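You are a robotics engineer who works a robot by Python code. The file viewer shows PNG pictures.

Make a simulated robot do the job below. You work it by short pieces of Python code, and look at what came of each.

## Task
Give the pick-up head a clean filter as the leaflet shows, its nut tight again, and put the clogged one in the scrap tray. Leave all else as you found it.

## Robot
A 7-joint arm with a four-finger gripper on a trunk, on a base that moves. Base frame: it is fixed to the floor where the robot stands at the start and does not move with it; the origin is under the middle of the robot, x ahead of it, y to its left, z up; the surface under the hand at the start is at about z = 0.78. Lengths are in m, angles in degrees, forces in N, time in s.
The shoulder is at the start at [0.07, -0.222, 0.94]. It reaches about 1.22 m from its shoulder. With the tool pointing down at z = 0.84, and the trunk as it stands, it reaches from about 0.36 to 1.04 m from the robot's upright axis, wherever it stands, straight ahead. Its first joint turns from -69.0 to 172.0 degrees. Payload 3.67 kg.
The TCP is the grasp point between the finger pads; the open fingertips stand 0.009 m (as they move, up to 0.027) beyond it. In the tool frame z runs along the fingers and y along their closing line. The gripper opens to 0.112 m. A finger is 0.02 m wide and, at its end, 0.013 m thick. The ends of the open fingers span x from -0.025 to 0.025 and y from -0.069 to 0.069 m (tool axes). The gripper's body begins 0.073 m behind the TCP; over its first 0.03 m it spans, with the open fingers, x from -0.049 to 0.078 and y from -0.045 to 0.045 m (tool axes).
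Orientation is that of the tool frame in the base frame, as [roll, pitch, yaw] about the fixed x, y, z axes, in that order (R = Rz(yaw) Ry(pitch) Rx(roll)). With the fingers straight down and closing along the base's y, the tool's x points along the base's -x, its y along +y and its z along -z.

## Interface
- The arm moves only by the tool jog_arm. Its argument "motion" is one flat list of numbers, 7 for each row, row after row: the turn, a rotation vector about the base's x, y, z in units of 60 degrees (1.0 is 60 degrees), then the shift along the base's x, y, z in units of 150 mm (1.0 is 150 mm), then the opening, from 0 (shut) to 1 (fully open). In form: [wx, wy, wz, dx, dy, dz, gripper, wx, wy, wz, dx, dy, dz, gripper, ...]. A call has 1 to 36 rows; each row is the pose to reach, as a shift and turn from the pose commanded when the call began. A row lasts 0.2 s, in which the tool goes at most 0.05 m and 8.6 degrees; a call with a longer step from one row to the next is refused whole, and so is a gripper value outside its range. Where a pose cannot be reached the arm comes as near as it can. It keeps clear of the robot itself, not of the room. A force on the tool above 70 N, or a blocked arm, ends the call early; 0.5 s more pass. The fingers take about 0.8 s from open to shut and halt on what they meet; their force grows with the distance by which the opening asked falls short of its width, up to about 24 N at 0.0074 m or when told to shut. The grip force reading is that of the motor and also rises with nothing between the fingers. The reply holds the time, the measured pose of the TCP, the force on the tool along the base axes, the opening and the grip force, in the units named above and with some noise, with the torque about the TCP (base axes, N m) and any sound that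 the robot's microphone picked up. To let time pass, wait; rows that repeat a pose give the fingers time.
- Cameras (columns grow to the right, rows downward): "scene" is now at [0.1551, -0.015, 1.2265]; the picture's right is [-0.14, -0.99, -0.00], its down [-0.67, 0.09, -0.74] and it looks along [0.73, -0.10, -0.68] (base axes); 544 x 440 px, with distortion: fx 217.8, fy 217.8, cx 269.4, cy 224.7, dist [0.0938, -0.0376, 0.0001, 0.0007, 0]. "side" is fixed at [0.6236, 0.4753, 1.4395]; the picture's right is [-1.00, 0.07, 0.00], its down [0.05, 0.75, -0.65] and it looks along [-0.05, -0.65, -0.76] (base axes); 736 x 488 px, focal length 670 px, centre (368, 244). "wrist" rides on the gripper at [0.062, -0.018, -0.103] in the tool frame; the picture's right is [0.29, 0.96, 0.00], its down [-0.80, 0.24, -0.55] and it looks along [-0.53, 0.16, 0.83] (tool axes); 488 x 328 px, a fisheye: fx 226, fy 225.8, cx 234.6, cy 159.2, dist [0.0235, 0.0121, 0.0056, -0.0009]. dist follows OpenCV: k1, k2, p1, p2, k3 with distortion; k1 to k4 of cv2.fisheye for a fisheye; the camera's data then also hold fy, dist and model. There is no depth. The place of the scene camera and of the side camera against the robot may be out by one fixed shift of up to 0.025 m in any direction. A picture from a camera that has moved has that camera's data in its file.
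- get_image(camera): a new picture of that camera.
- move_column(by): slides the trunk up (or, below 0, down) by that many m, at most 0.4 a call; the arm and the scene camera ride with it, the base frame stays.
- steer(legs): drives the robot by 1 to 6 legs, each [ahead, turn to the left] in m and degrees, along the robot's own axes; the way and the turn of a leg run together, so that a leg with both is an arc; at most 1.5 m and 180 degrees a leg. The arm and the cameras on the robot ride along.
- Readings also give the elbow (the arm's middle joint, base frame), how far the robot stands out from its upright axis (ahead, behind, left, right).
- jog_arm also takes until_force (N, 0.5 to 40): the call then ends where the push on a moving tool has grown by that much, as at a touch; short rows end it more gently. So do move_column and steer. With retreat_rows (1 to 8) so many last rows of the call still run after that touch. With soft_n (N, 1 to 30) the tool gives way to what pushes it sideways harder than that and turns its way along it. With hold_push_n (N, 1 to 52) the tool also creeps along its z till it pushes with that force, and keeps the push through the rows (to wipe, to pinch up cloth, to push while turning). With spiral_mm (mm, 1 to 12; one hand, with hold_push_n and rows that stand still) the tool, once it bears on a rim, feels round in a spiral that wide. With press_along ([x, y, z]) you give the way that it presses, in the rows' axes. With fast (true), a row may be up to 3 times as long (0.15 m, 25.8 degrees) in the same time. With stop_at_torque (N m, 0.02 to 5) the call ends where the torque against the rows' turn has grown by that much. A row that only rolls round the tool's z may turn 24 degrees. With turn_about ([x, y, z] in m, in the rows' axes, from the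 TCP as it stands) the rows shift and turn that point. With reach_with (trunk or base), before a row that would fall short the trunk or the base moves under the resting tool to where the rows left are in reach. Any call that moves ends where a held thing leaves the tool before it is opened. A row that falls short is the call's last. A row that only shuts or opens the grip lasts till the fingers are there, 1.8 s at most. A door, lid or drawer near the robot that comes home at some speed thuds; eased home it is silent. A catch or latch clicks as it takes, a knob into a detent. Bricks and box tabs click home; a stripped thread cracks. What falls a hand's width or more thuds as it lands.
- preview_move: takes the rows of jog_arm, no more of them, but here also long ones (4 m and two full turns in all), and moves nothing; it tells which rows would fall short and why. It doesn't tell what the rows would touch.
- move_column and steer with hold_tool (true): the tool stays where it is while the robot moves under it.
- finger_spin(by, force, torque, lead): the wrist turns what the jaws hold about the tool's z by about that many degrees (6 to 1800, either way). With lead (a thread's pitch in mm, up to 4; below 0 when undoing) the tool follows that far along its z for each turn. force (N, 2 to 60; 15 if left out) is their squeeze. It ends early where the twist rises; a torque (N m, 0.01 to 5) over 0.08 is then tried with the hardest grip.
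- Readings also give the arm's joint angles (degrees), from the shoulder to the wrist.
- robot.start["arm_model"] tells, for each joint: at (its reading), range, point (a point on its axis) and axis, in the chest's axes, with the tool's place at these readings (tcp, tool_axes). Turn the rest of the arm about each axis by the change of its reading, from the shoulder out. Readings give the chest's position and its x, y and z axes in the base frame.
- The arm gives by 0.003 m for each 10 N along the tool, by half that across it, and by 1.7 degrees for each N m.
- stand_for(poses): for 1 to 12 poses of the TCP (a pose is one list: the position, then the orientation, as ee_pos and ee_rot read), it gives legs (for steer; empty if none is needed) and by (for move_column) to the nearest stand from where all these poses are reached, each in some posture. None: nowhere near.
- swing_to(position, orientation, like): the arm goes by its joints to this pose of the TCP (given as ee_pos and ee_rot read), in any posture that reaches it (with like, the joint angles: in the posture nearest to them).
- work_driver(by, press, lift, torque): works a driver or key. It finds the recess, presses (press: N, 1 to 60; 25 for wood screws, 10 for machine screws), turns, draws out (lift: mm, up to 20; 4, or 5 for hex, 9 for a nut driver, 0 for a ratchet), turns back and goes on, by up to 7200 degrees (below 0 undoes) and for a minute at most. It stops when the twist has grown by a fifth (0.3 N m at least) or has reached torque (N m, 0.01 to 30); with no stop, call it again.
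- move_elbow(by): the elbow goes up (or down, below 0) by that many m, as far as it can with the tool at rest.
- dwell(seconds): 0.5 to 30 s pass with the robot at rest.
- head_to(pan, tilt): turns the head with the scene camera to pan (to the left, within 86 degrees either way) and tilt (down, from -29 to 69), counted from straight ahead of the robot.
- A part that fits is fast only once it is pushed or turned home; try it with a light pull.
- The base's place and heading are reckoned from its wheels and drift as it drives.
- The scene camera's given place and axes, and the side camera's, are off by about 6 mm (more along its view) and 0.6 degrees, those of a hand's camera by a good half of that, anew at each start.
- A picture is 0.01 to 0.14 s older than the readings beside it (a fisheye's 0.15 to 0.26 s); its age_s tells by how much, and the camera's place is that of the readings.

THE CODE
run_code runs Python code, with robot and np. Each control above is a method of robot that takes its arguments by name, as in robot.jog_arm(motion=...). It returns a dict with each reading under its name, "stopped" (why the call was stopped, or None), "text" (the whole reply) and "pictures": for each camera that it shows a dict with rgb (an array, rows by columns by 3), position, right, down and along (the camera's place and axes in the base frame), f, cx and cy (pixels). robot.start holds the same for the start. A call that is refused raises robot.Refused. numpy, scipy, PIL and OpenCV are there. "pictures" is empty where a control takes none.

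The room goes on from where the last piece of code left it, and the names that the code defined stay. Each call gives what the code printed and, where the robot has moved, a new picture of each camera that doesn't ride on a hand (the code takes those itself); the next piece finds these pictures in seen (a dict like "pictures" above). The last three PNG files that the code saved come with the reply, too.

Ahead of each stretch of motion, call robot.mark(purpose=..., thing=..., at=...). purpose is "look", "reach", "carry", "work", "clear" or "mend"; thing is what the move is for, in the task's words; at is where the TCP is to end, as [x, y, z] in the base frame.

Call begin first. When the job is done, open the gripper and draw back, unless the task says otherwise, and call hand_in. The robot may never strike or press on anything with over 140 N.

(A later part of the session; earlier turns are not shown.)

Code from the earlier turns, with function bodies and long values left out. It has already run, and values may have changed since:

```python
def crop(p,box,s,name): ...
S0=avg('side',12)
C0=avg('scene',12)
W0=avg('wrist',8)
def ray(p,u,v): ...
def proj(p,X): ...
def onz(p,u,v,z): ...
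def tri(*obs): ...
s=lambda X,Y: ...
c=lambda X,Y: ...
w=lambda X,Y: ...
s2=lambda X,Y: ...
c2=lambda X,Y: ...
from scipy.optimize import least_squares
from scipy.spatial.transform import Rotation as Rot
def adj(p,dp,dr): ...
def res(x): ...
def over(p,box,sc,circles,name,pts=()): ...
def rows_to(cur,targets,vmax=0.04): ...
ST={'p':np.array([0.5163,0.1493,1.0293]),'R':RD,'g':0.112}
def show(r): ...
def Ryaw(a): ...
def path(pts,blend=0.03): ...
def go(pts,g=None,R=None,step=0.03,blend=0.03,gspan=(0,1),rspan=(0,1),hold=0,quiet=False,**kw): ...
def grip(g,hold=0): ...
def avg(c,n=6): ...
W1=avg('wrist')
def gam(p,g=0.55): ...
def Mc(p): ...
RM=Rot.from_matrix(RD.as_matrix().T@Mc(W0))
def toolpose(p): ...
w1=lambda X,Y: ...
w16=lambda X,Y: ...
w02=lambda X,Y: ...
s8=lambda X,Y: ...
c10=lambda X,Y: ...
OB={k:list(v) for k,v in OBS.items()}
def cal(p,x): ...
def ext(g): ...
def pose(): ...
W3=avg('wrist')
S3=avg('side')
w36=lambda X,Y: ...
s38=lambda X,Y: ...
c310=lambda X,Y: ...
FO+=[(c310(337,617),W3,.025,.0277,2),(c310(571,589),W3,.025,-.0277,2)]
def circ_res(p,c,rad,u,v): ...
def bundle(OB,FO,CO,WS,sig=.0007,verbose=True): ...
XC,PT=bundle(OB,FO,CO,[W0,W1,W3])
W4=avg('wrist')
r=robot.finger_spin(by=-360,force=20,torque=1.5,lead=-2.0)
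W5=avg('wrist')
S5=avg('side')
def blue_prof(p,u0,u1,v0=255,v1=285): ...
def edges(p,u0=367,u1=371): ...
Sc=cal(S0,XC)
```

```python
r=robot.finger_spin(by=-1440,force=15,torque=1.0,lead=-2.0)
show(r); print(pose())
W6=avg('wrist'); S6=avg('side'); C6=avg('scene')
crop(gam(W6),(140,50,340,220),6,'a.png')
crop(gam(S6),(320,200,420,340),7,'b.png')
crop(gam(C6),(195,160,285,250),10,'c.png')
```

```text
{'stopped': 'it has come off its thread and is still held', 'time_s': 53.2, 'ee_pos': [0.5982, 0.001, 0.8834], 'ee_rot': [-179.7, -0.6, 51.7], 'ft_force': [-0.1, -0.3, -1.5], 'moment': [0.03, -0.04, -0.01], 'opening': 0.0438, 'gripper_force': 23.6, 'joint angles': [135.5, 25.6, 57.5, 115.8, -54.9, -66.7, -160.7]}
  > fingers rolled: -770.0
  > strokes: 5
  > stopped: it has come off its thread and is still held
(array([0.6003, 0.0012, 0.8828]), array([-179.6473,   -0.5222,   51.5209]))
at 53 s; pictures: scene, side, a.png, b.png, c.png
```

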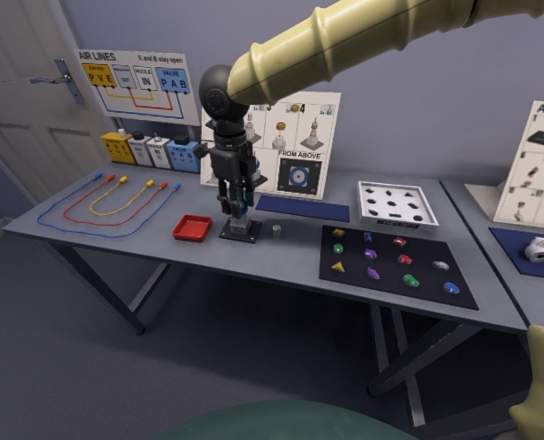

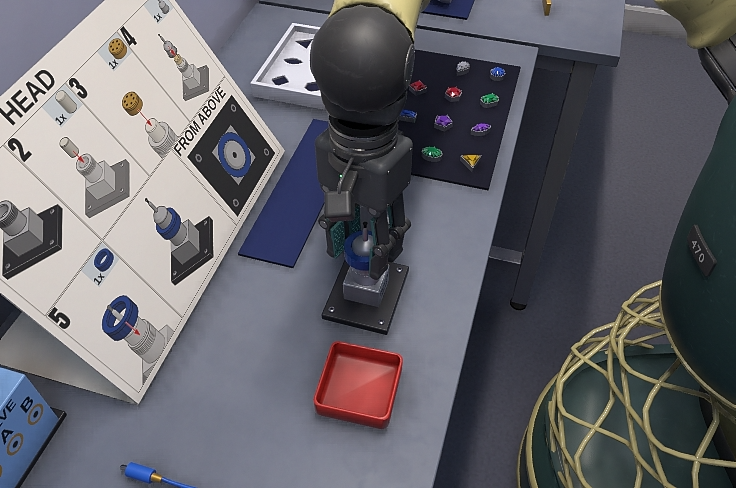

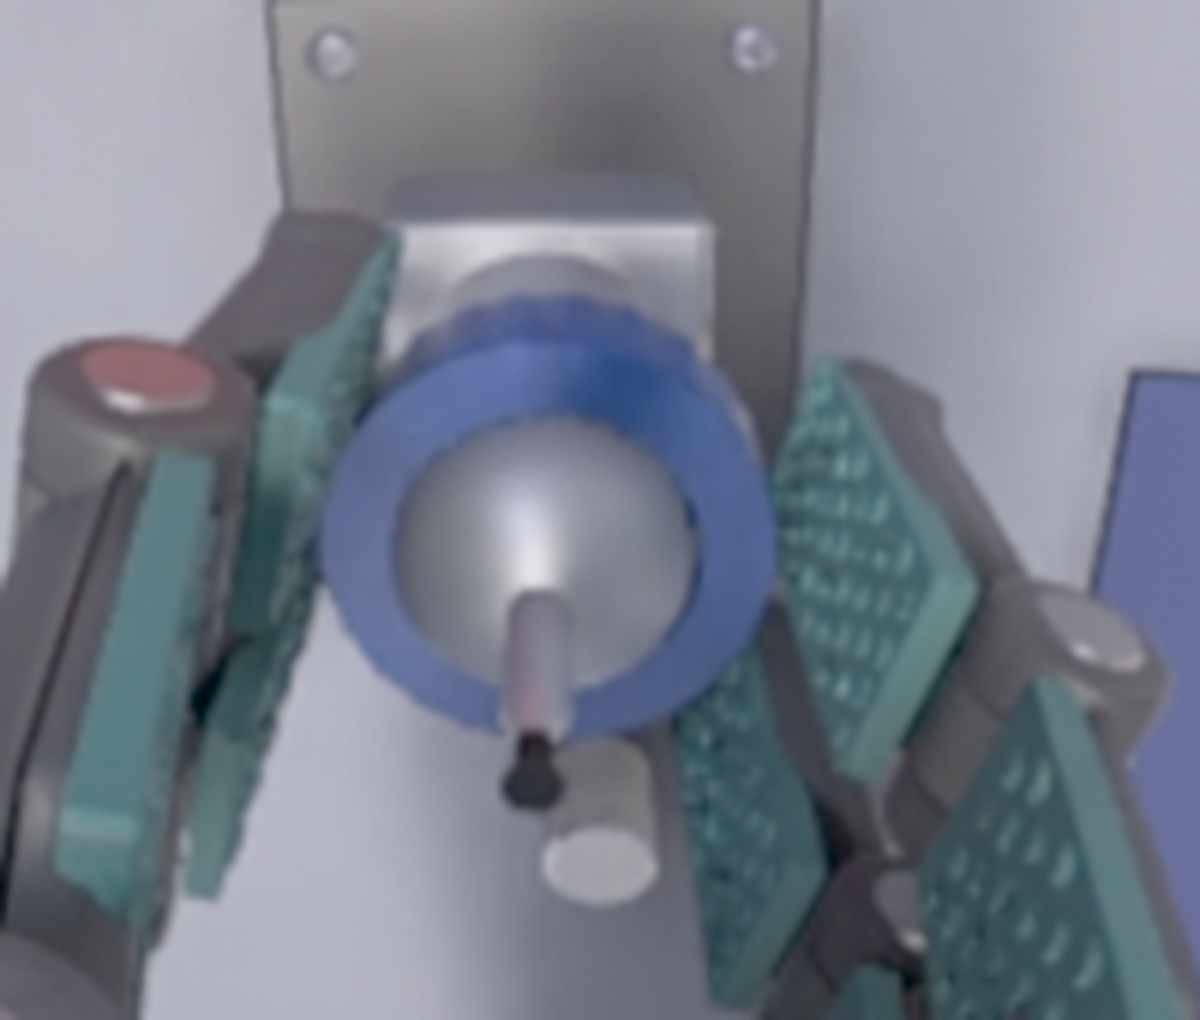

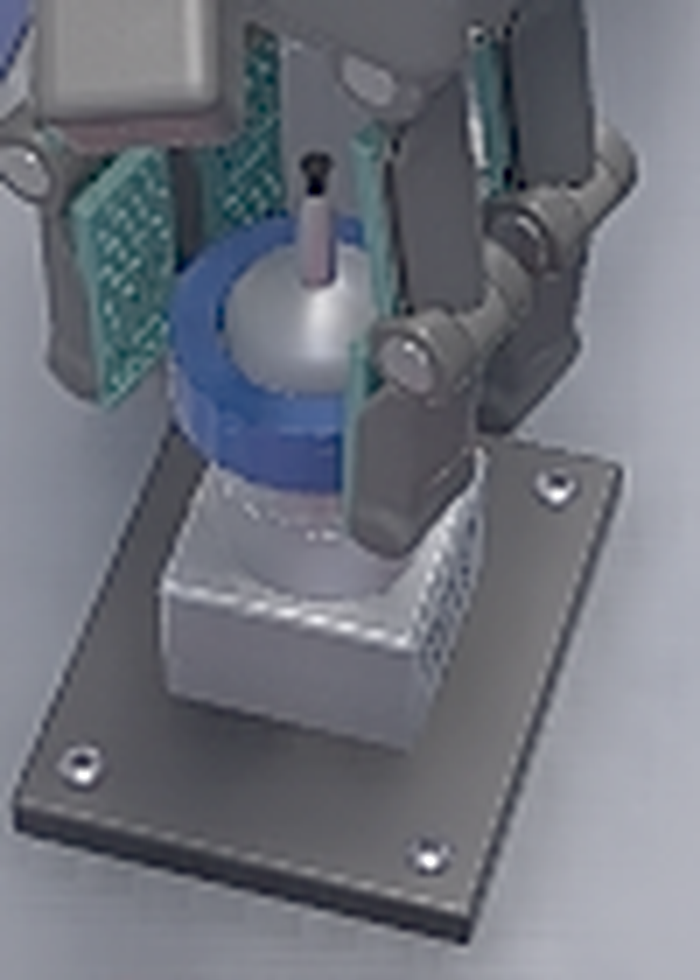

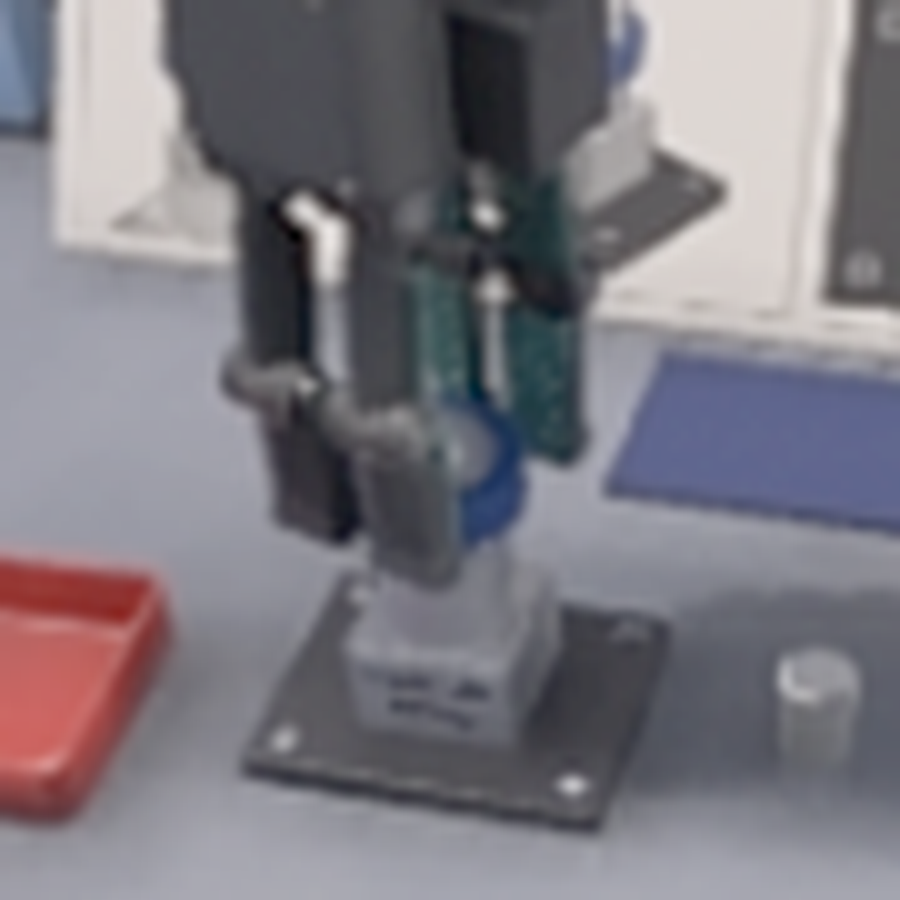

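```python
Sc=cal(S0,XC); Cc=cal(C0,XC)
Xl=tri((Sc,118,48),(Cc,190+628/6-.5,75+200/6-.5))[0]
m0=(PT['mat_mp']+PT['mat_pp'])/2; m1=(PT['mat_mm']+PT['mat_pm'])/2; md=(m1-m0)/np.linalg.norm(m1-m0); mn=np.array([-md[1],md[0],0])
print('leaflet',Xl,(Xl-m0)@mn,(PT['l2']-m0)@mn,PT['l2'][2])
spot={k:(m0+md*sv-mn*0.007)[:2] for k,sv in dict(nut=.16,noz=.095,cap=.033).items()}; print(spot)
def sync(r,g=None):
    ST['p']=np.array(r['ee_pos']); ST['R']=Rot.from_euler('xyz',r['ee_rot'],degrees=True); ST['g']=r['opening'] if g is None else g
sync(r,0.034)
RW=Rot.from_euler('xyz',[180,0,-93],degrees=True)
assert (Xl-m0)@mn>0.11
robot.mark(purpose='carry',thing='nut',at=[*spot['nut'],0.813])
r=go([[0.5968,0.001,0.895],[0.5965,0.001,0.965],[*spot['nut'],0.93],[*spot['nut'],0.828]],R=RW,rspan=(0.17,0.92),step=0.03,blend=0.025)
W7=avg('wrist'); S7=avg('side')
crop(gam(W7),(100,0,400,240),4,'a.png')
crop(gam(S7),(250,130,430,340),5,'b.png')
```

```text
leaflet [ 0.8536 -0.1869  1.0087] 0.1764908487021623 0.06364536359753303 0.8117043897829406
{'nut': array([ 0.6512, -0.2038]), 'noz': array([ 0.6741, -0.1429]), 'cap': array([ 0.696 , -0.0849])}
{'stopped': None, 'time_s': 60.1, 'ee_pos': [0.6493, -0.2048, 0.8297], 'ee_rot': [-180.0, 0.0, -93.1], 'ft_force': [-1.0, 0.2, -1.0], 'moment': [-0.01, -0.02, 0.01], 'opening': 0.0438, 'gripper_force': 24.1, 'joint angles': [152.0, 20.9, 17.9, 116.5, -37.4, -47.0, -52.3]}
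  > joints allow a turn about the tool's z of: [160.0, -140.0]
at 60 s; pictures: scene, side, a.png, b.png
```

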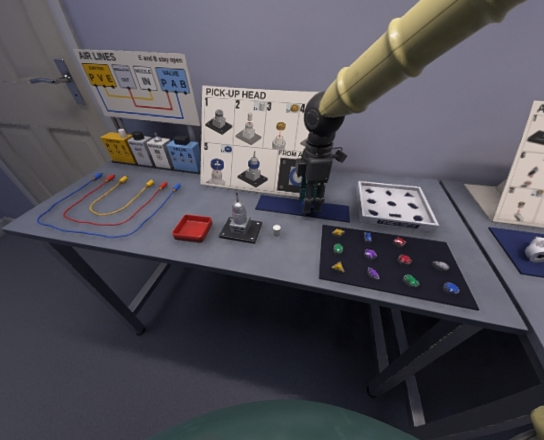

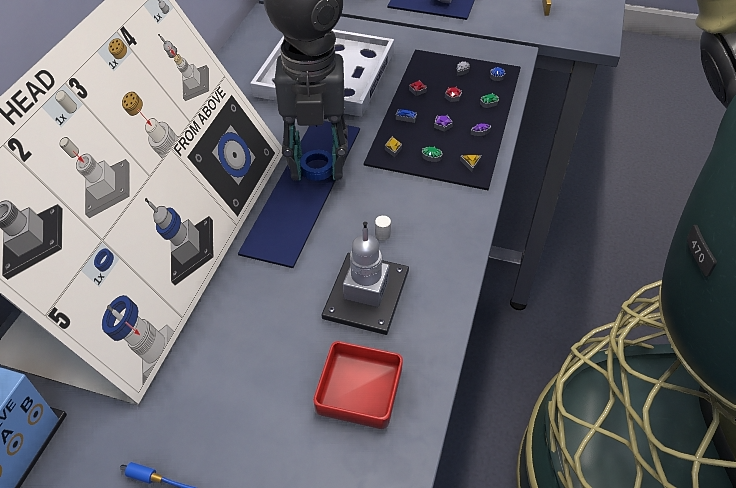

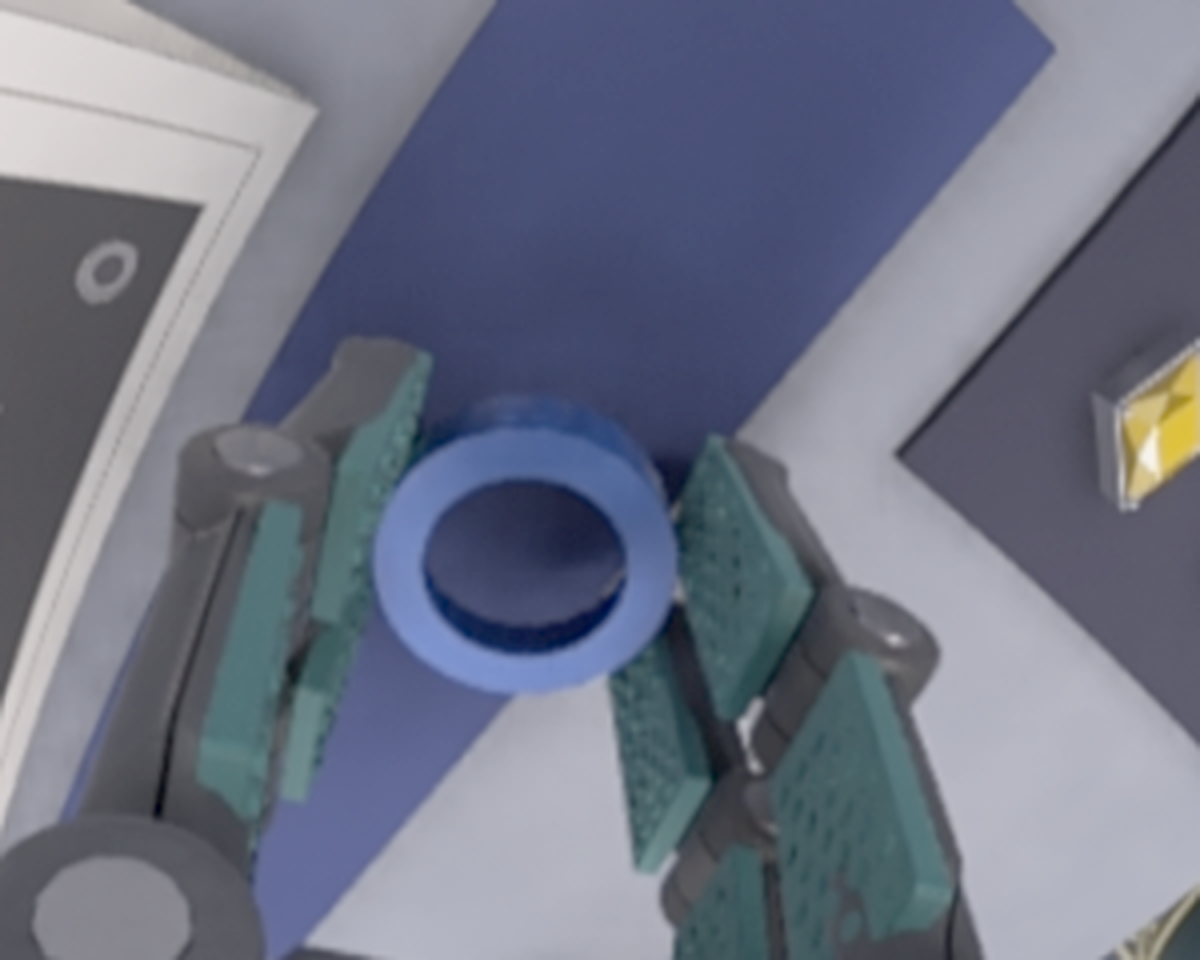

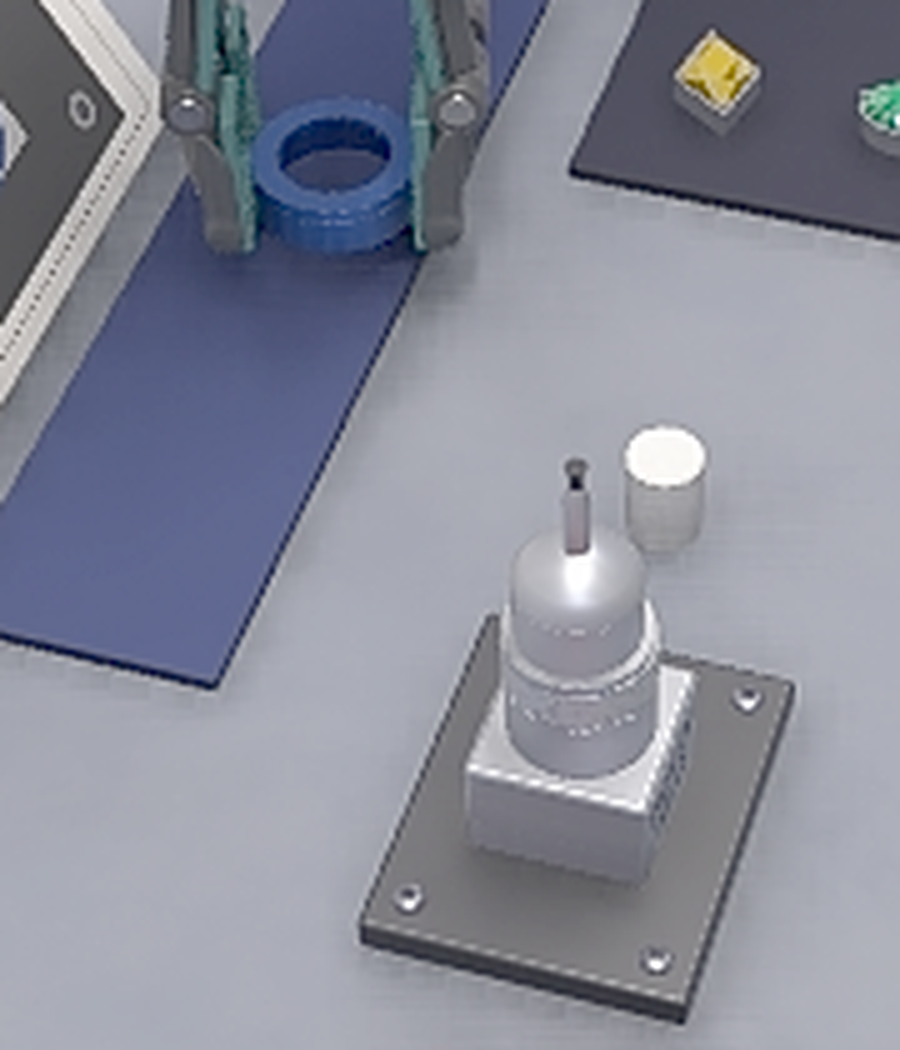

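```python
ST['p']=np.array(r['ee_pos'])
def down(z,f=3,step=0.003,**kw):
    n=int(np.ceil(abs(ST['p'][2]-z)/step)); dz=z-ST['p'][2]
    rows=[[0,0,0,0,0,dz*i/n/.15,ST['g']/.112] for i in range(1,n+1)]
    r=robot.jog_arm(motion=[float(v) for row in rows for v in row],until_force=f,**kw)
    ST['p']=np.array([*ST['p'][:2],r['ee_pos'][2] if r['stopped'] else z]); show(r); return r
r=down(0.803,3)
print(pose())
S8=avg('side'); crop(gam(S8),(270,130,370,210),9,'a.png')
crop(gam(S8,.8),(335,212,400,305),12,'b.png')
```

```text
{'stopped': "stopped in row 6: the force on the tool changed by as much as was asked; the commanded pose now lies on the row's line, as far along as the tool got", 'time_s': 61.8, 'ee_pos': [0.6482, -0.2044, 0.8151], 'ee_rot': [-180.0, 0.0, -93.1], 'ft_force': [-0.2, -1.0, 1.9], 'moment': [-0.04, -0.01, -0.01], 'opening': 0.0438, 'gripper_force': 23.7, 'joint angles': [150.9, 20.4, 17.5, 116.9, -37.9, -45.4, -51.8]}
  > joints allow a turn about the tool's z of: [160.0, -140.0]
  > stopped in row 6: the force on the tool changed by as much as was asked; the commanded pose now lies on the row's line, as far along as the tool got
(array([ 0.6478, -0.205 ,  0.8138]), array([-179.8893,    0.0476,  -93.1534]))
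at 62 s; pictures: scene, side, a.png, b.png
```

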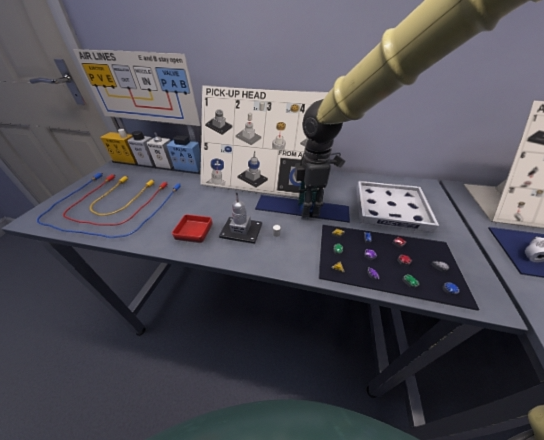

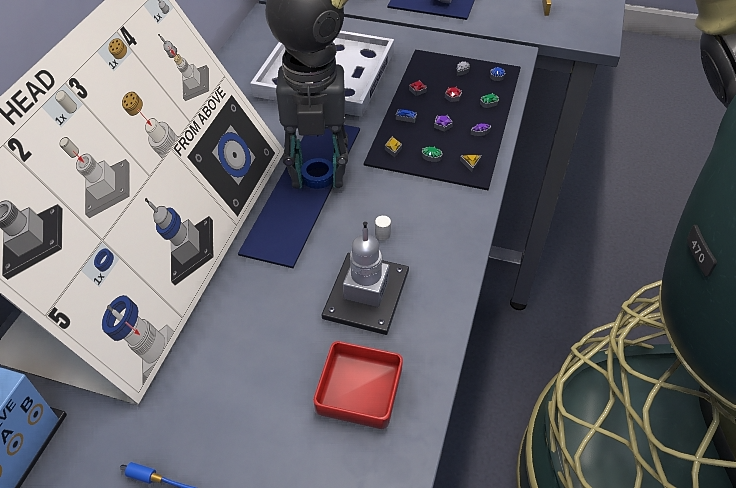

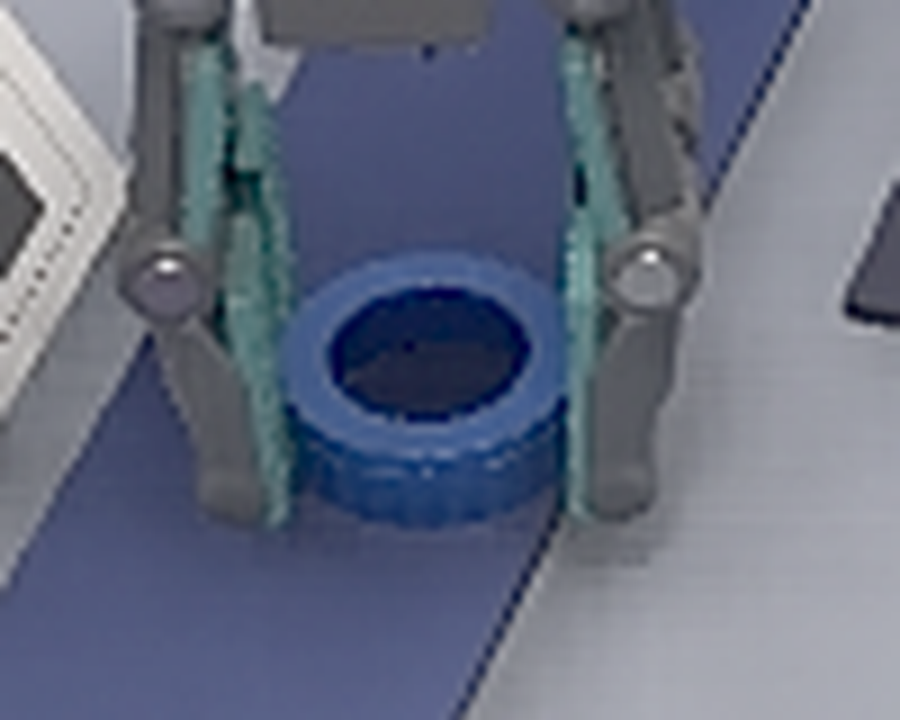

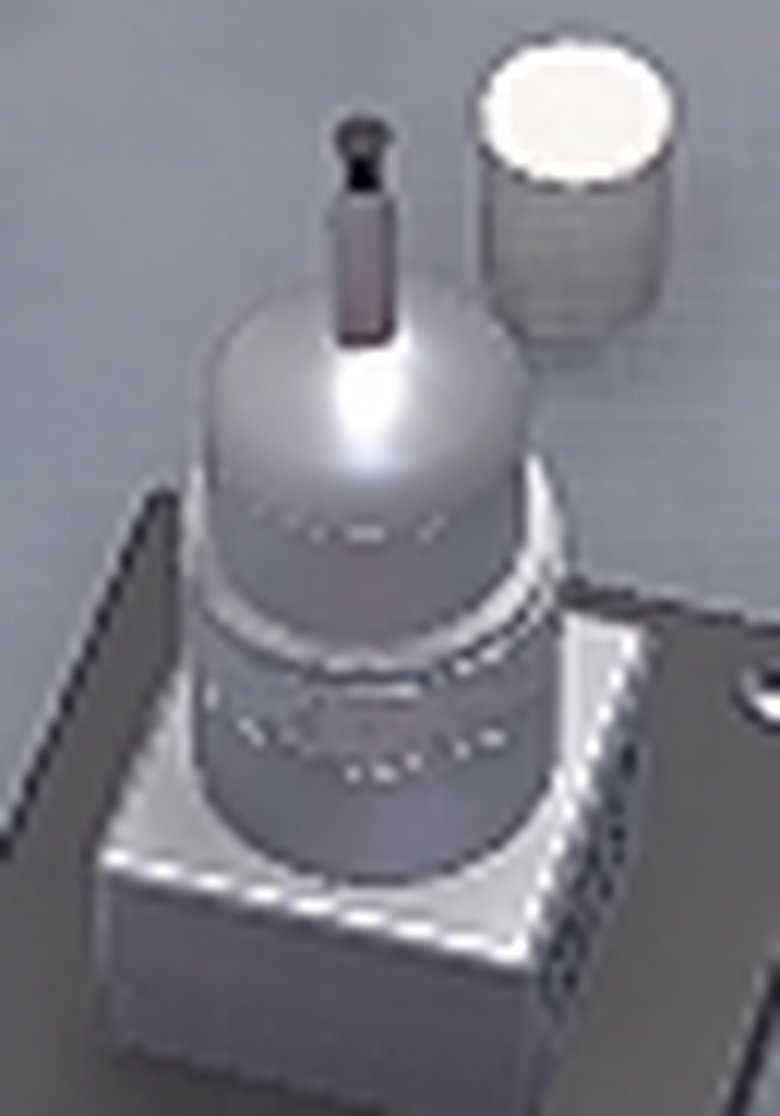

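```python
NUT=np.array([0.6482,-0.2046,0.8150]); ST['p']=NUT.copy()
W8=avg('wrist')
robot.mark(purpose='clear',thing='nut',at=[0.6482,-0.2046,0.86])
r=go(ST['p']+[0,0,0.0005],g=0.056,quiet=True)
robot.mark(purpose='reach',thing='nozzle',at=[0.5962,0.0009,0.882])
r=go([[0.6482,-0.2046,0.885],[0.5962,0.0009,0.965],[0.5962,0.0009,0.8825]],g=0.046,gspan=(0.25,0.7),step=0.04,blend=0.035)
print(pose())
W9=avg('wrist'); S9=avg('side')
crop(gam(W9),(140,50,340,220),6,'a.png')
crop(gam(S9,.7),(320,200,420,320),9,'b.png')
```

```text
{'stopped': None, 'time_s': 65.4, 'ee_pos': [0.5946, 0.0025, 0.8822], 'ee_rot': [-180.0, -0.1, -93.1], 'ft_force': [0.2, 0.7, 0.1], 'moment': [-0.01, 0.0, -0.01], 'opening': 0.0461, 'gripper_force': 0.0, 'joint angles': [154.9, 6.4, 33.0, 115.9, -25.2, -48.5, -41.0]}
  > joints allow a turn about the tool's z of: [100.0, -160.0]
(array([ 0.5948, -0.0006,  0.8812]), array([-179.891 ,   -0.1616,  -93.2785]))
at 65 s; pictures: scene, side, a.png, b.png
```

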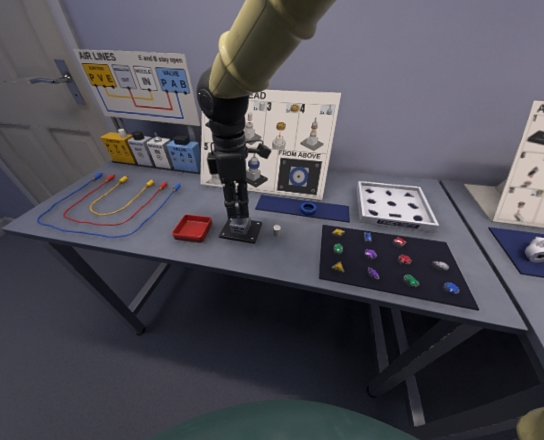

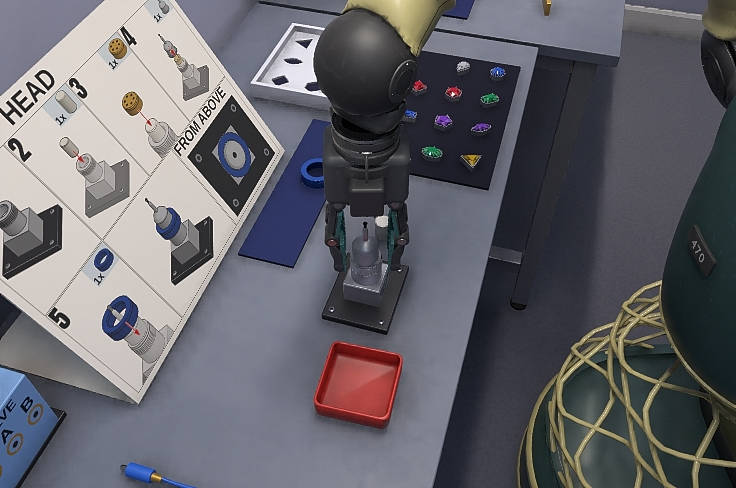

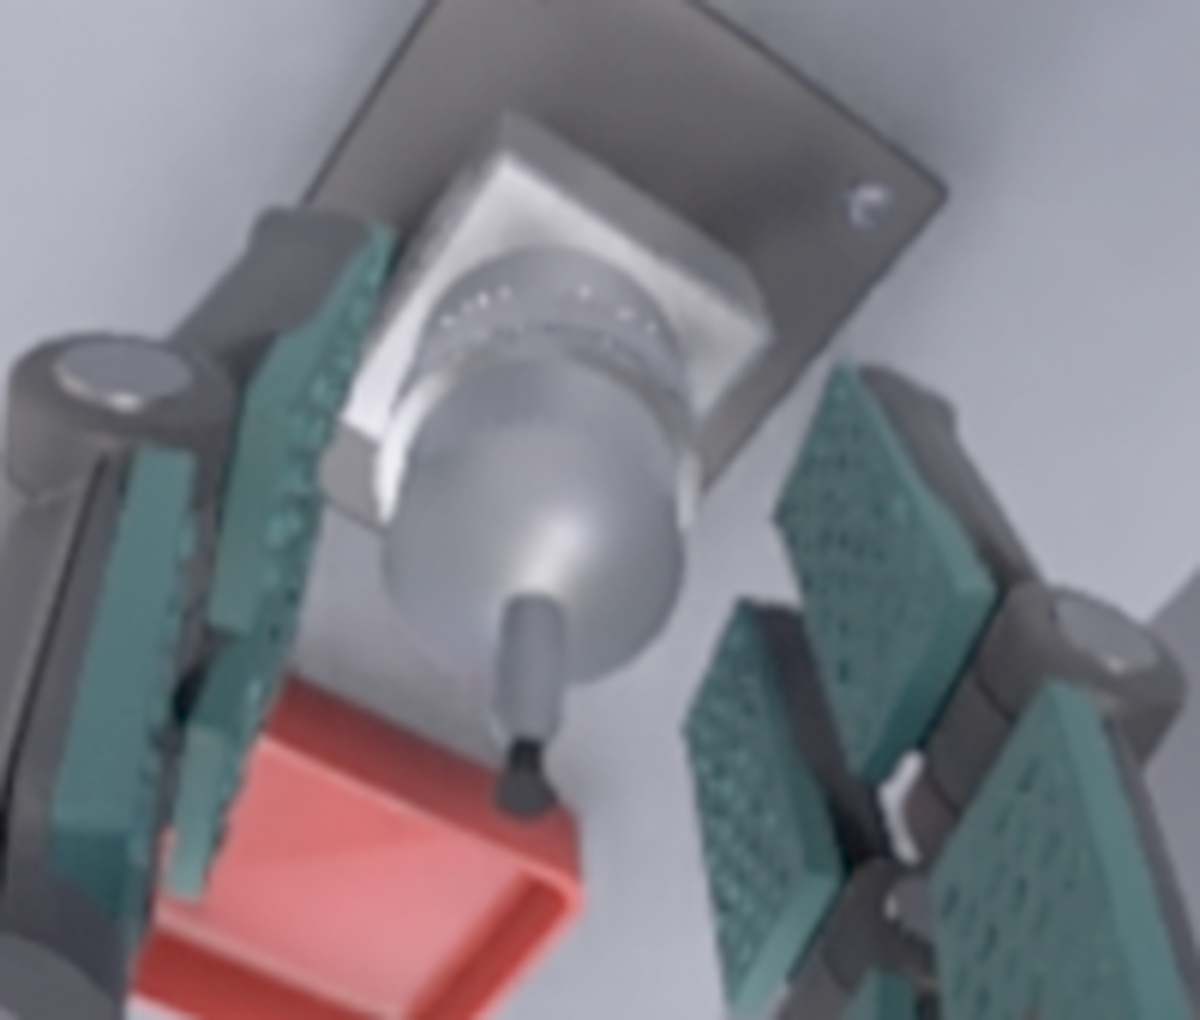

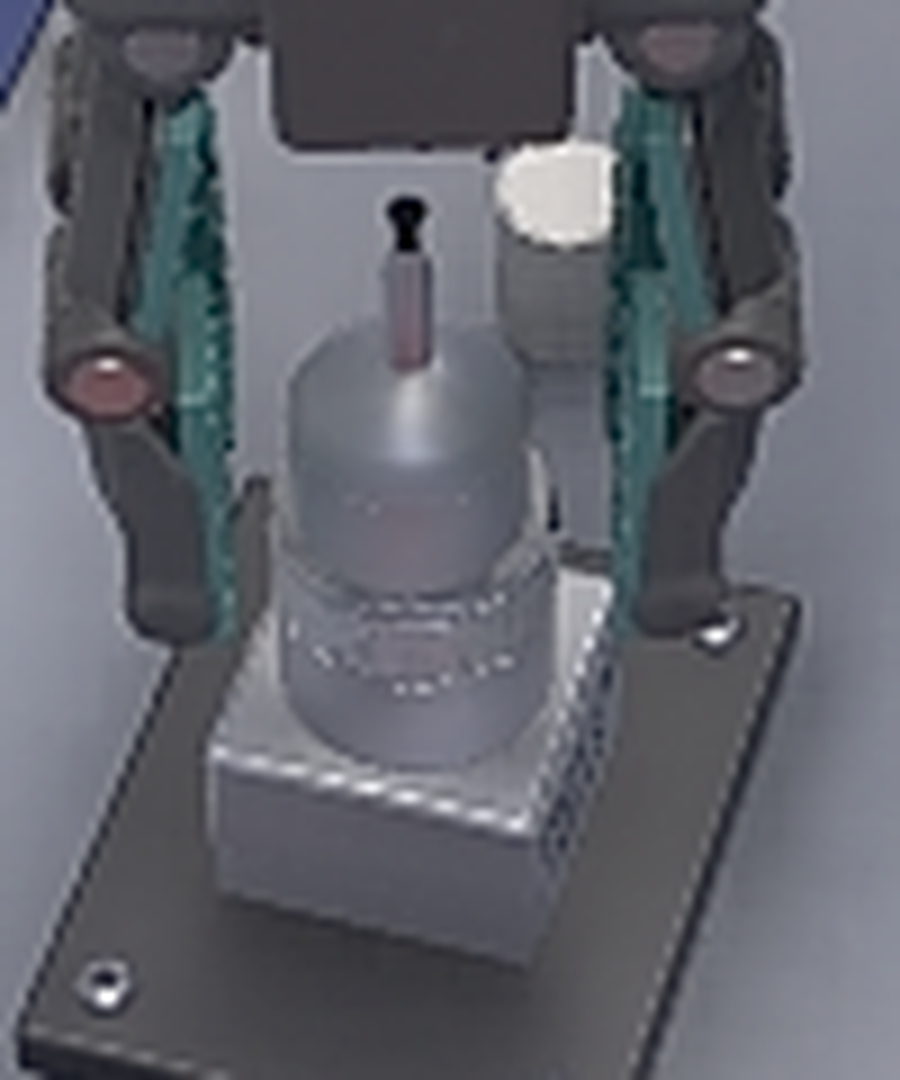

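```python
def w6(p): return lambda X,Y:(p,140+X/6-.5,50+Y/6-.5)
OB2={k:list(v) for k,v in OB.items()}
def add(p,**f):
    for k,v in f.items(): OB2.setdefault(k,[]).append(p(*v))
add(w6(W3),b_mm=(532,203),b_mp=(806,412),b_pm=(320,465),bb_mm=(540,143))
add(w6(W4),s_mm=(447,3),s_mp=(897,342),c_mp=(983,333),b_mm=(522,185),b_mp=(788,390),bb_mm=(527,128),tip=(540,918))
add(w6(W5),s_pp=(445,1),s_pm=(891,340),b_pp=(516,178),b_pm=(788,380),b_mp=(314,436),tip=(528,886))
add(w6(W6),s_mp=(333,54),s_pp=(751,48),b_pp=(712,224),ftop=(600,866),mat_mp=(1131,372))
add(w6(W9),s_mm=(868,204),c_mm=(948,192),b_pm=(505,153),b_mm=(773,332),b_pp=(338,418))
add(s,b_pp=(268,665),b_mp=(546,737),b_mm=(626,518))
add(lambda X,Y:(W7,100+X/4-.5,Y/4-.5),mat_mm=(1056,47),blk=(895,456),l1=(106,272))
WS=[W0,W1,W3,W4,W5,W6,W7,W9]
EE=[[0.5163,0.1493,1.0293],[0.5949,-0.0006,0.935],[0.5947,-0.0011,0.867],[0.5959,0.0009,0.869],[0.5966,0.0009,0.8723],[0.5982,0.001,0.8834],[0.6493,-0.2048,0.8297],[0.5946,0.0025,0.8822]]
T=np.array([toolpose(p)[1].inv().apply(p['position']-e) for p,e in zip(WS,EE)]); print(T); TM=T.mean(0); print(TM)
def bundle2(OB,FO,WS,EE,sig=.0006):
    keys=list(OB); X0=np.array([PT[k] if k in PT else tri(*[(cal(p,XC),u,v) for p,u,v in OB[k]])[0] for k in keys]); nw=len(WS); wi={id(p):i for i,p in enumerate(WS)}; o=30+6*nw
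    TP=[toolpose(p) for p in WS]; by={}
    for i,k in enumerate(keys):
        for p,u,v in OB[k]: by.setdefault(id(p),[p,[],[]]); by[id(p)][1].append(i); by[id(p)][2].append([u,v])
    def res(x,pr=False):
        cache={}; D=x[30:o].reshape(-1,6); Rc=Rot.from_rotvec(x[18:21]).as_matrix()@RM.as_matrix()
        TT=[((t+e)/2+d[:3],(Rot.from_rotvec(d[3:])*R).as_matrix()) for (t,R),e,d in zip(TP,EE,D)]
        def cc(p):
            if id(p) not in cache:
                if id(p) in wi:
                    t,R=TT[wi[id(p)]]; q=dict(p); q['position']=t+R@(TM+x[15:18]); q['right'],q['down'],q['along']=(R@Rc).T
                else: q=cal(p,x)
                cache[id(p)]=q
            return cache[id(p)]
        r=list(x[:3]/0.014)+list(x[3:6]/.004)+list(x[9:12]/.004)+list(x[6:9]/.007)+list(x[12:15]/.007)+list(x[15:18]/.0025)+list(x[18:21]/.005)+list(D[:,:3].ravel()/sig)+list(D[:,3:].ravel()/.0015)
        r+=list((x[21:24]-[.009,.0234,.0256])/.0015)
        XX=x[o:].reshape(-1,3); X=dict(zip(keys,XX))
        r+=list(((X['s_mp']+X['s_pm']+X['s_mm']+X['s_pp'])/4-X['tip'])[:2]/.0005)
        for pre in('s_','mat_','b_'):
            zs=np.array([X[pre+k][2] for k in('mp','pm','mm','pp')]); r+=list((zs-zs.mean())/.0003)
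        for p,idx,uv in by.values():
            e=proj(cc(p),XX[idx])-uv; r+=list(e.ravel()/0.45)
            if pr: print(p.get('model'),'rms',e.std().round(2),[(keys[i],ee.round(1)) for i,ee in zip(idx,e) if abs(ee).max()>1])
        for (p,u,v),wp,xx,yy,ei in FO:
            body=p.get('model') is None and yy>0
            xx=({.025:x[26],.005:x[27]} if body else {.025:x[24],.005:x[25]})[abs(xx)]*np.sign(xx)
            yy=yy+np.sign(yy)*(x[28] if body else x[29])
            t,R=TT[wi[id(wp)]]; e=proj(cc(p),t+R@[xx,yy,x[21+ei]])[0]-[u,v]; r+=list(e/0.6)
        r+=[x[28]/.002,x[29]/.0005]
        if pr: print('tool',np.array([t for t,R in TT]))
        return np.array(r)
    so=least_squares(res,np.r_[XC[:21],.009,.0234,.0256,.025,.005,.025,.005,0,0,np.zeros(6*nw),X0.ravel()],loss='soft_l1',x_scale=.001,max_nfev=25)
    res(so.x,True); print(so.cost,so.x[:21].reshape(-1,3),so.x[21:30],so.x[30:o].reshape(-1,6))
    P_=dict(zip(keys,so.x[o:].reshape(-1,3)))
    for k in P_: print(k,P_[k])
    return so.x[:30],P_
XC,PT=bundle2(OB2,FO,WS,np.array(EE))
```

```text
[[ 0.0599 -0.0204 -0.1027]
 [ 0.0597 -0.0186 -0.1028]
 [ 0.0605 -0.0185 -0.1015]
 [ 0.0606 -0.0199 -0.102 ]
 [ 0.0614 -0.0166 -0.1006]
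 [ 0.0614 -0.018  -0.1021]
 [ 0.062  -0.0178 -0.1005]
 [ 0.063  -0.0199 -0.1017]]
[ 0.0611 -0.0187 -0.1017]
None rms 0.22 []
radial rms 0.19 []
fisheye rms 0.27 []
fisheye rms 0.31 []
fisheye rms 0.19 []
fisheye rms 0.25 []
fisheye rms 0.31 []
fisheye rms 0.51 [('b_pp', array([-0.4, -1.3]))]
fisheye rms 0.18 []
fisheye rms 0.16 []
tool [[ 0.5173  0.1484  1.03  ]
 [ 0.5963  0.0009  0.9359]
 [ 0.5946 -0.0011  0.8663]
 [ 0.5958  0.0008  0.8692]
 [ 0.5967 -0.0003  0.8719]
 [ 0.5975  0.0003  0.8836]
 [ 0.6489 -0.205   0.8285]
 [ 0.5956  0.0009  0.8823]]
49.74872165800279 [[ 0.0024  0.0044 -0.0172]
 [-0.      0.0035  0.0032]
 [-0.0038 -0.0041 -0.0013]
 [ 0.0002 -0.0028 -0.0062]
 [ 0.0029  0.0082 -0.0082]
 [ 0.0038  0.0011 -0.0013]
 [-0.0035 -0.0045  0.0027]] [ 0.0093  0.0237  0.0253  0.0247  0.0054  0.0255  0.0041 -0.0006  0.0005] [[ 0.0004 -0.      0.0002 -0.0004 -0.0004  0.0001]
 [ 0.0007  0.0014  0.0003  0.      0.0001  0.0006]
 [-0.0004 -0.0001 -0.0006  0.0003 -0.0001  0.0005]
 [-0.0003  0.0005  0.0001  0.     -0.     -0.0003]
 [-0.0001 -0.0001  0.0002 -0.     -0.0003 -0.0001]
 [-0.0011 -0.0006 -0.     -0.0002 -0.     -0.    ]
 [ 0.0001  0.0002 -0.0005  0.0003 -0.0001  0.0002]
 [ 0.0005 -0.0006  0.0001 -0.0002  0.0002 -0.0006]]
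s_mp [0.5824 0.0484 0.7895]
s_mm [ 0.5545 -0.026   0.7896]
s_pp [0.638  0.0273 0.7896]
ftop [ 0.5681 -0.0927  0.8061]
c_mp [0.5768 0.0605 0.788 ]
c_mm [ 0.5423 -0.0309  0.7876]
c_pp [0.6501 0.0324 0.7873]
mat_mp [ 0.6829 -0.0459  0.7829]
mat_mm [ 0.5847 -0.307   0.783 ]
mat_pm [ 0.6534 -0.3333  0.7829]
mat_pp [ 0.7527 -0.0722  0.7829]
blk [ 0.5842 -0.2279  0.7813]
gem [ 0.5397 -0.2523  0.7945]
l1 [ 0.7193 -0.2365  0.806 ]
l2 [ 0.7567 -0.1403  0.8048]
tip [0.5963 0.0007 0.9044]
s_pm [ 0.6101 -0.0475  0.7896]
b_mm [ 0.5692 -0.0113  0.8178]
b_mp [0.5842 0.0278 0.8179]
b_pm [ 0.6085 -0.0272  0.8179]
bb_mm [ 0.5701 -0.011   0.7798]
b_pp [0.6233 0.0124 0.818 ]
at 65 s; pictures: none, as the robot has not moved
```

```python
RC=Rot.from_rotvec(XC[18:21]).as_matrix()@RM.as_matrix(); TC=TM+XC[15:18]
def wcam(p,t=None,R=None):
    t0,R0=toolpose(p); t=t0 if t is None else np.array(t); R=R0 if R is None else R
    q=dict(p); q['position']=t+R.apply(TC); q['right'],q['down'],q['along']=(R.as_matrix()@RC).T; return q
def est(r): return (np.array(r['ee_pos'])+pose()[0])/2
ax,ay=0.5963,0.0005
ST['p']=np.array([0.5956,0.0009,0.8823])
r=go([0.5968,0.0007,0.8823],g=0.034,quiet=True)
r=grip(0.021,hold=2); print(est(r))
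W10=avg('wrist'); S10=avg('side')
crop(gam(W10),(140,50,340,220),6,'a.png')
crop(gam(S10,.7),(320,200,420,320),9,'b.png')
```

```text
{'stopped': None, 'time_s': 67.2, 'ee_pos': [0.598, 0.0017, 0.8811], 'ee_rot': [-180.0, -0.1, -93.1], 'ft_force': [0.2, 0.5, -0.4], 'moment': [0.02, 0.05, 0.04], 'opening': 0.0281, 'gripper_force': 19.5, 'joint angles': [154.7, 6.4, 33.0, 115.6, -25.2, -48.6, -41.1]}
  > mean force: [-0.01, -0.03, 0.33]
  > joints allow a turn about the tool's z of: [100.0, -160.0]
[0.5982 0.0017 0.8805]
at 67 s; pictures: scene, side, a.png, b.png
```

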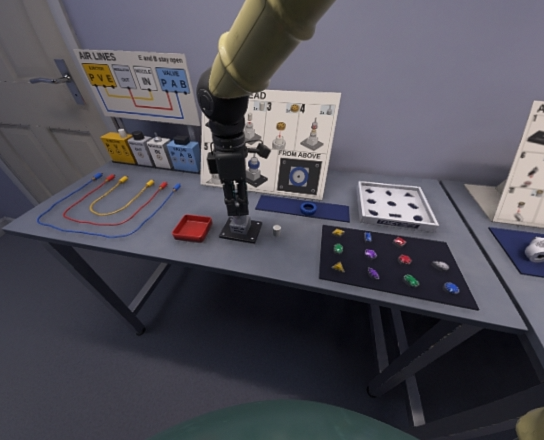

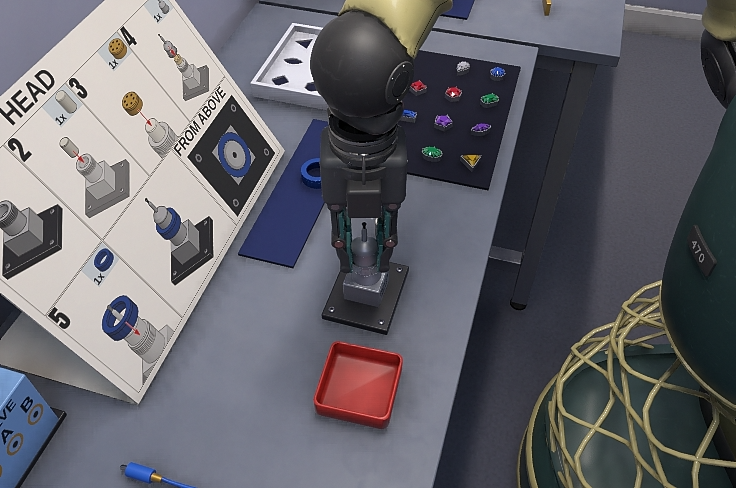

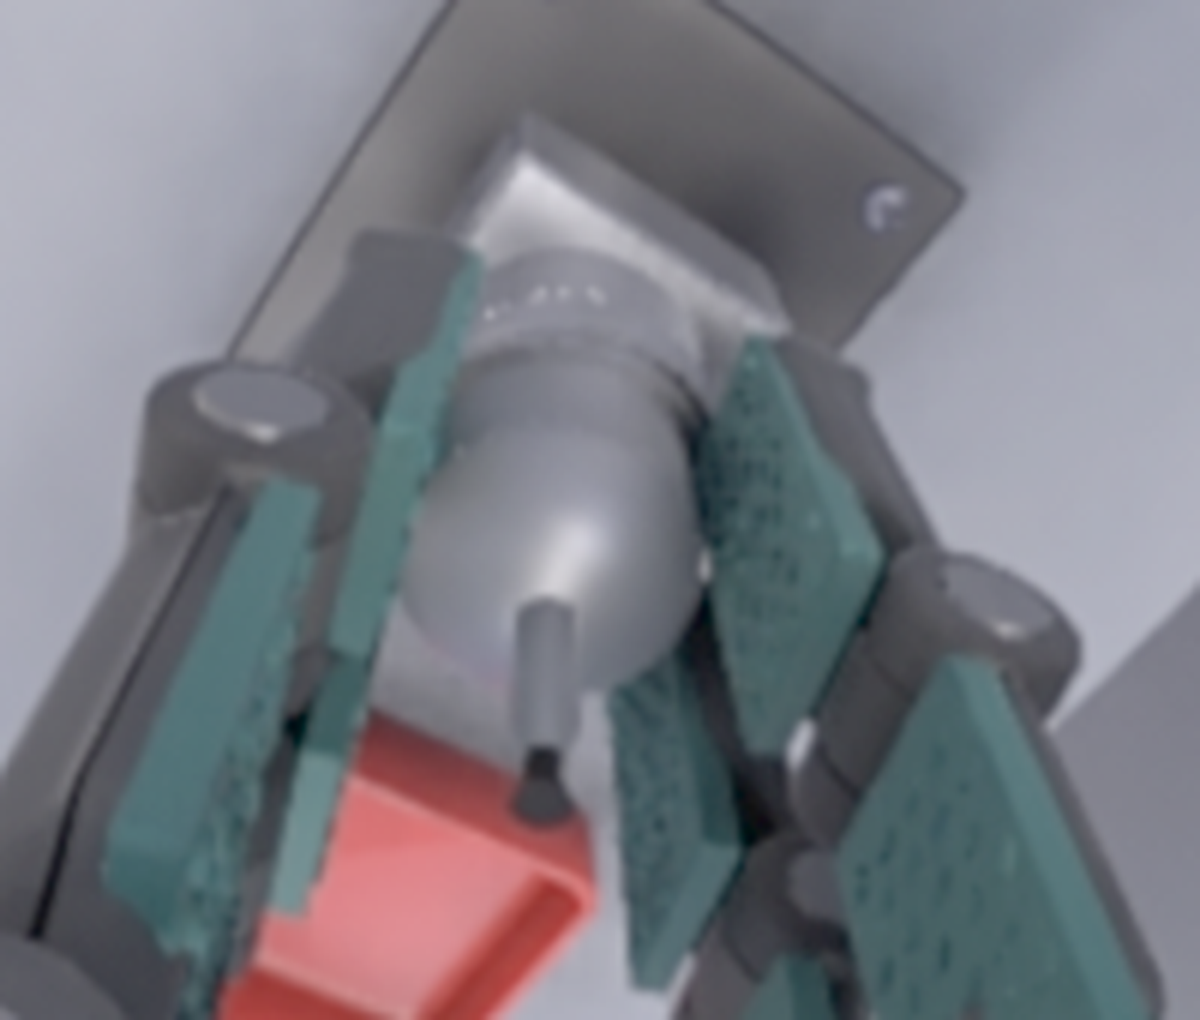

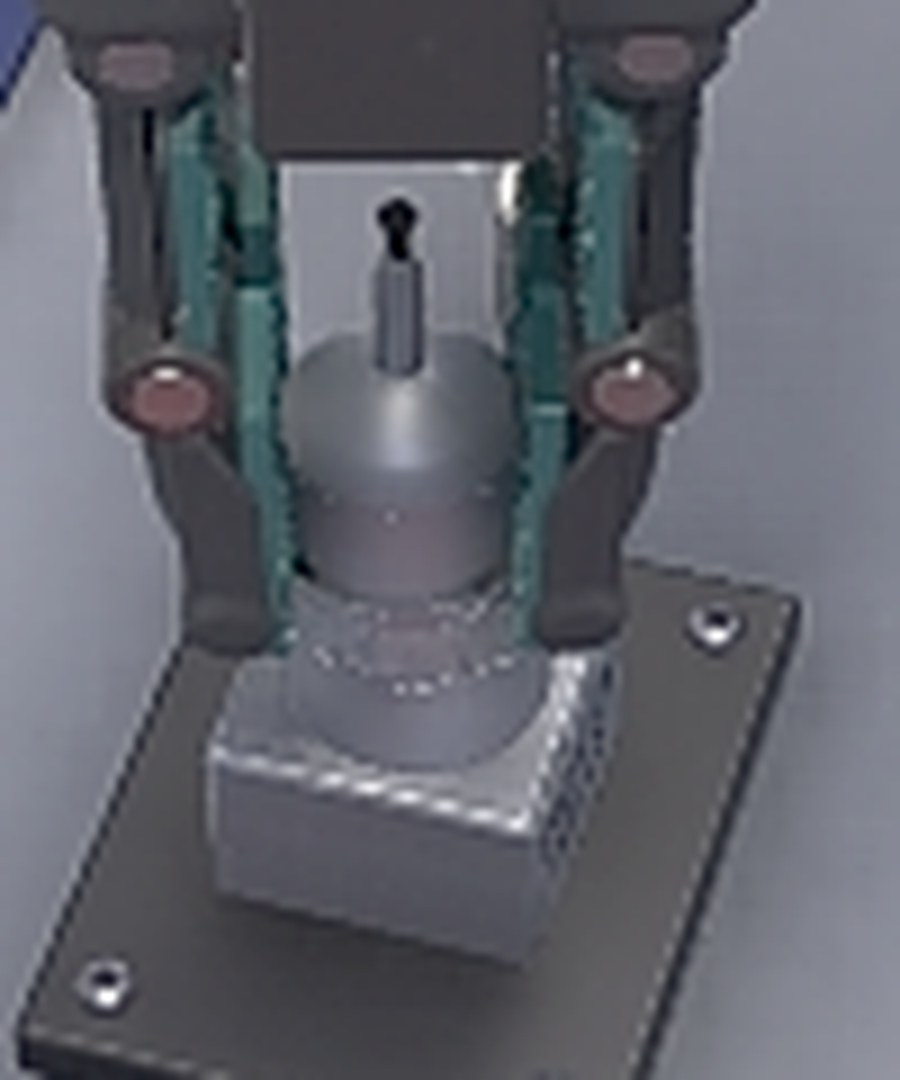

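```python
ST['p']=np.array([0.5978,0.0012,0.8815]); NOZ_Z=0.881
robot.mark(purpose='carry',thing='nozzle',at=[*spot['noz'],0.818])
r=go([[0.597,0.0008,0.888],[0.597,0.0008,0.925]],step=0.012,blend=0.003); print(est(r))
W11=avg('wrist'); S11=avg('side')
crop(gam(W11),(140,30,340,200),6,'a.png')
crop(gam(S11,.7),(320,190,420,310),9,'b.png')
```

```text
{'stopped': None, 'time_s': 68.5, 'ee_pos': [0.5979, 0.0014, 0.9243], 'ee_rot': [-180.0, -0.1, -93.1], 'ft_force': [0.2, 0.1, -0.8], 'moment': [0.01, -0.01, 0.0], 'opening': 0.0281, 'gripper_force': 18.4, 'joint angles': [157.1, 7.9, 34.2, 113.7, -23.9, -53.4, -42.1]}
  > joints allow a turn about the tool's z of: [90.0, -160.0]
[0.5979 0.0011 0.9248]
at 69 s; pictures: scene, side, a.png, b.png
```

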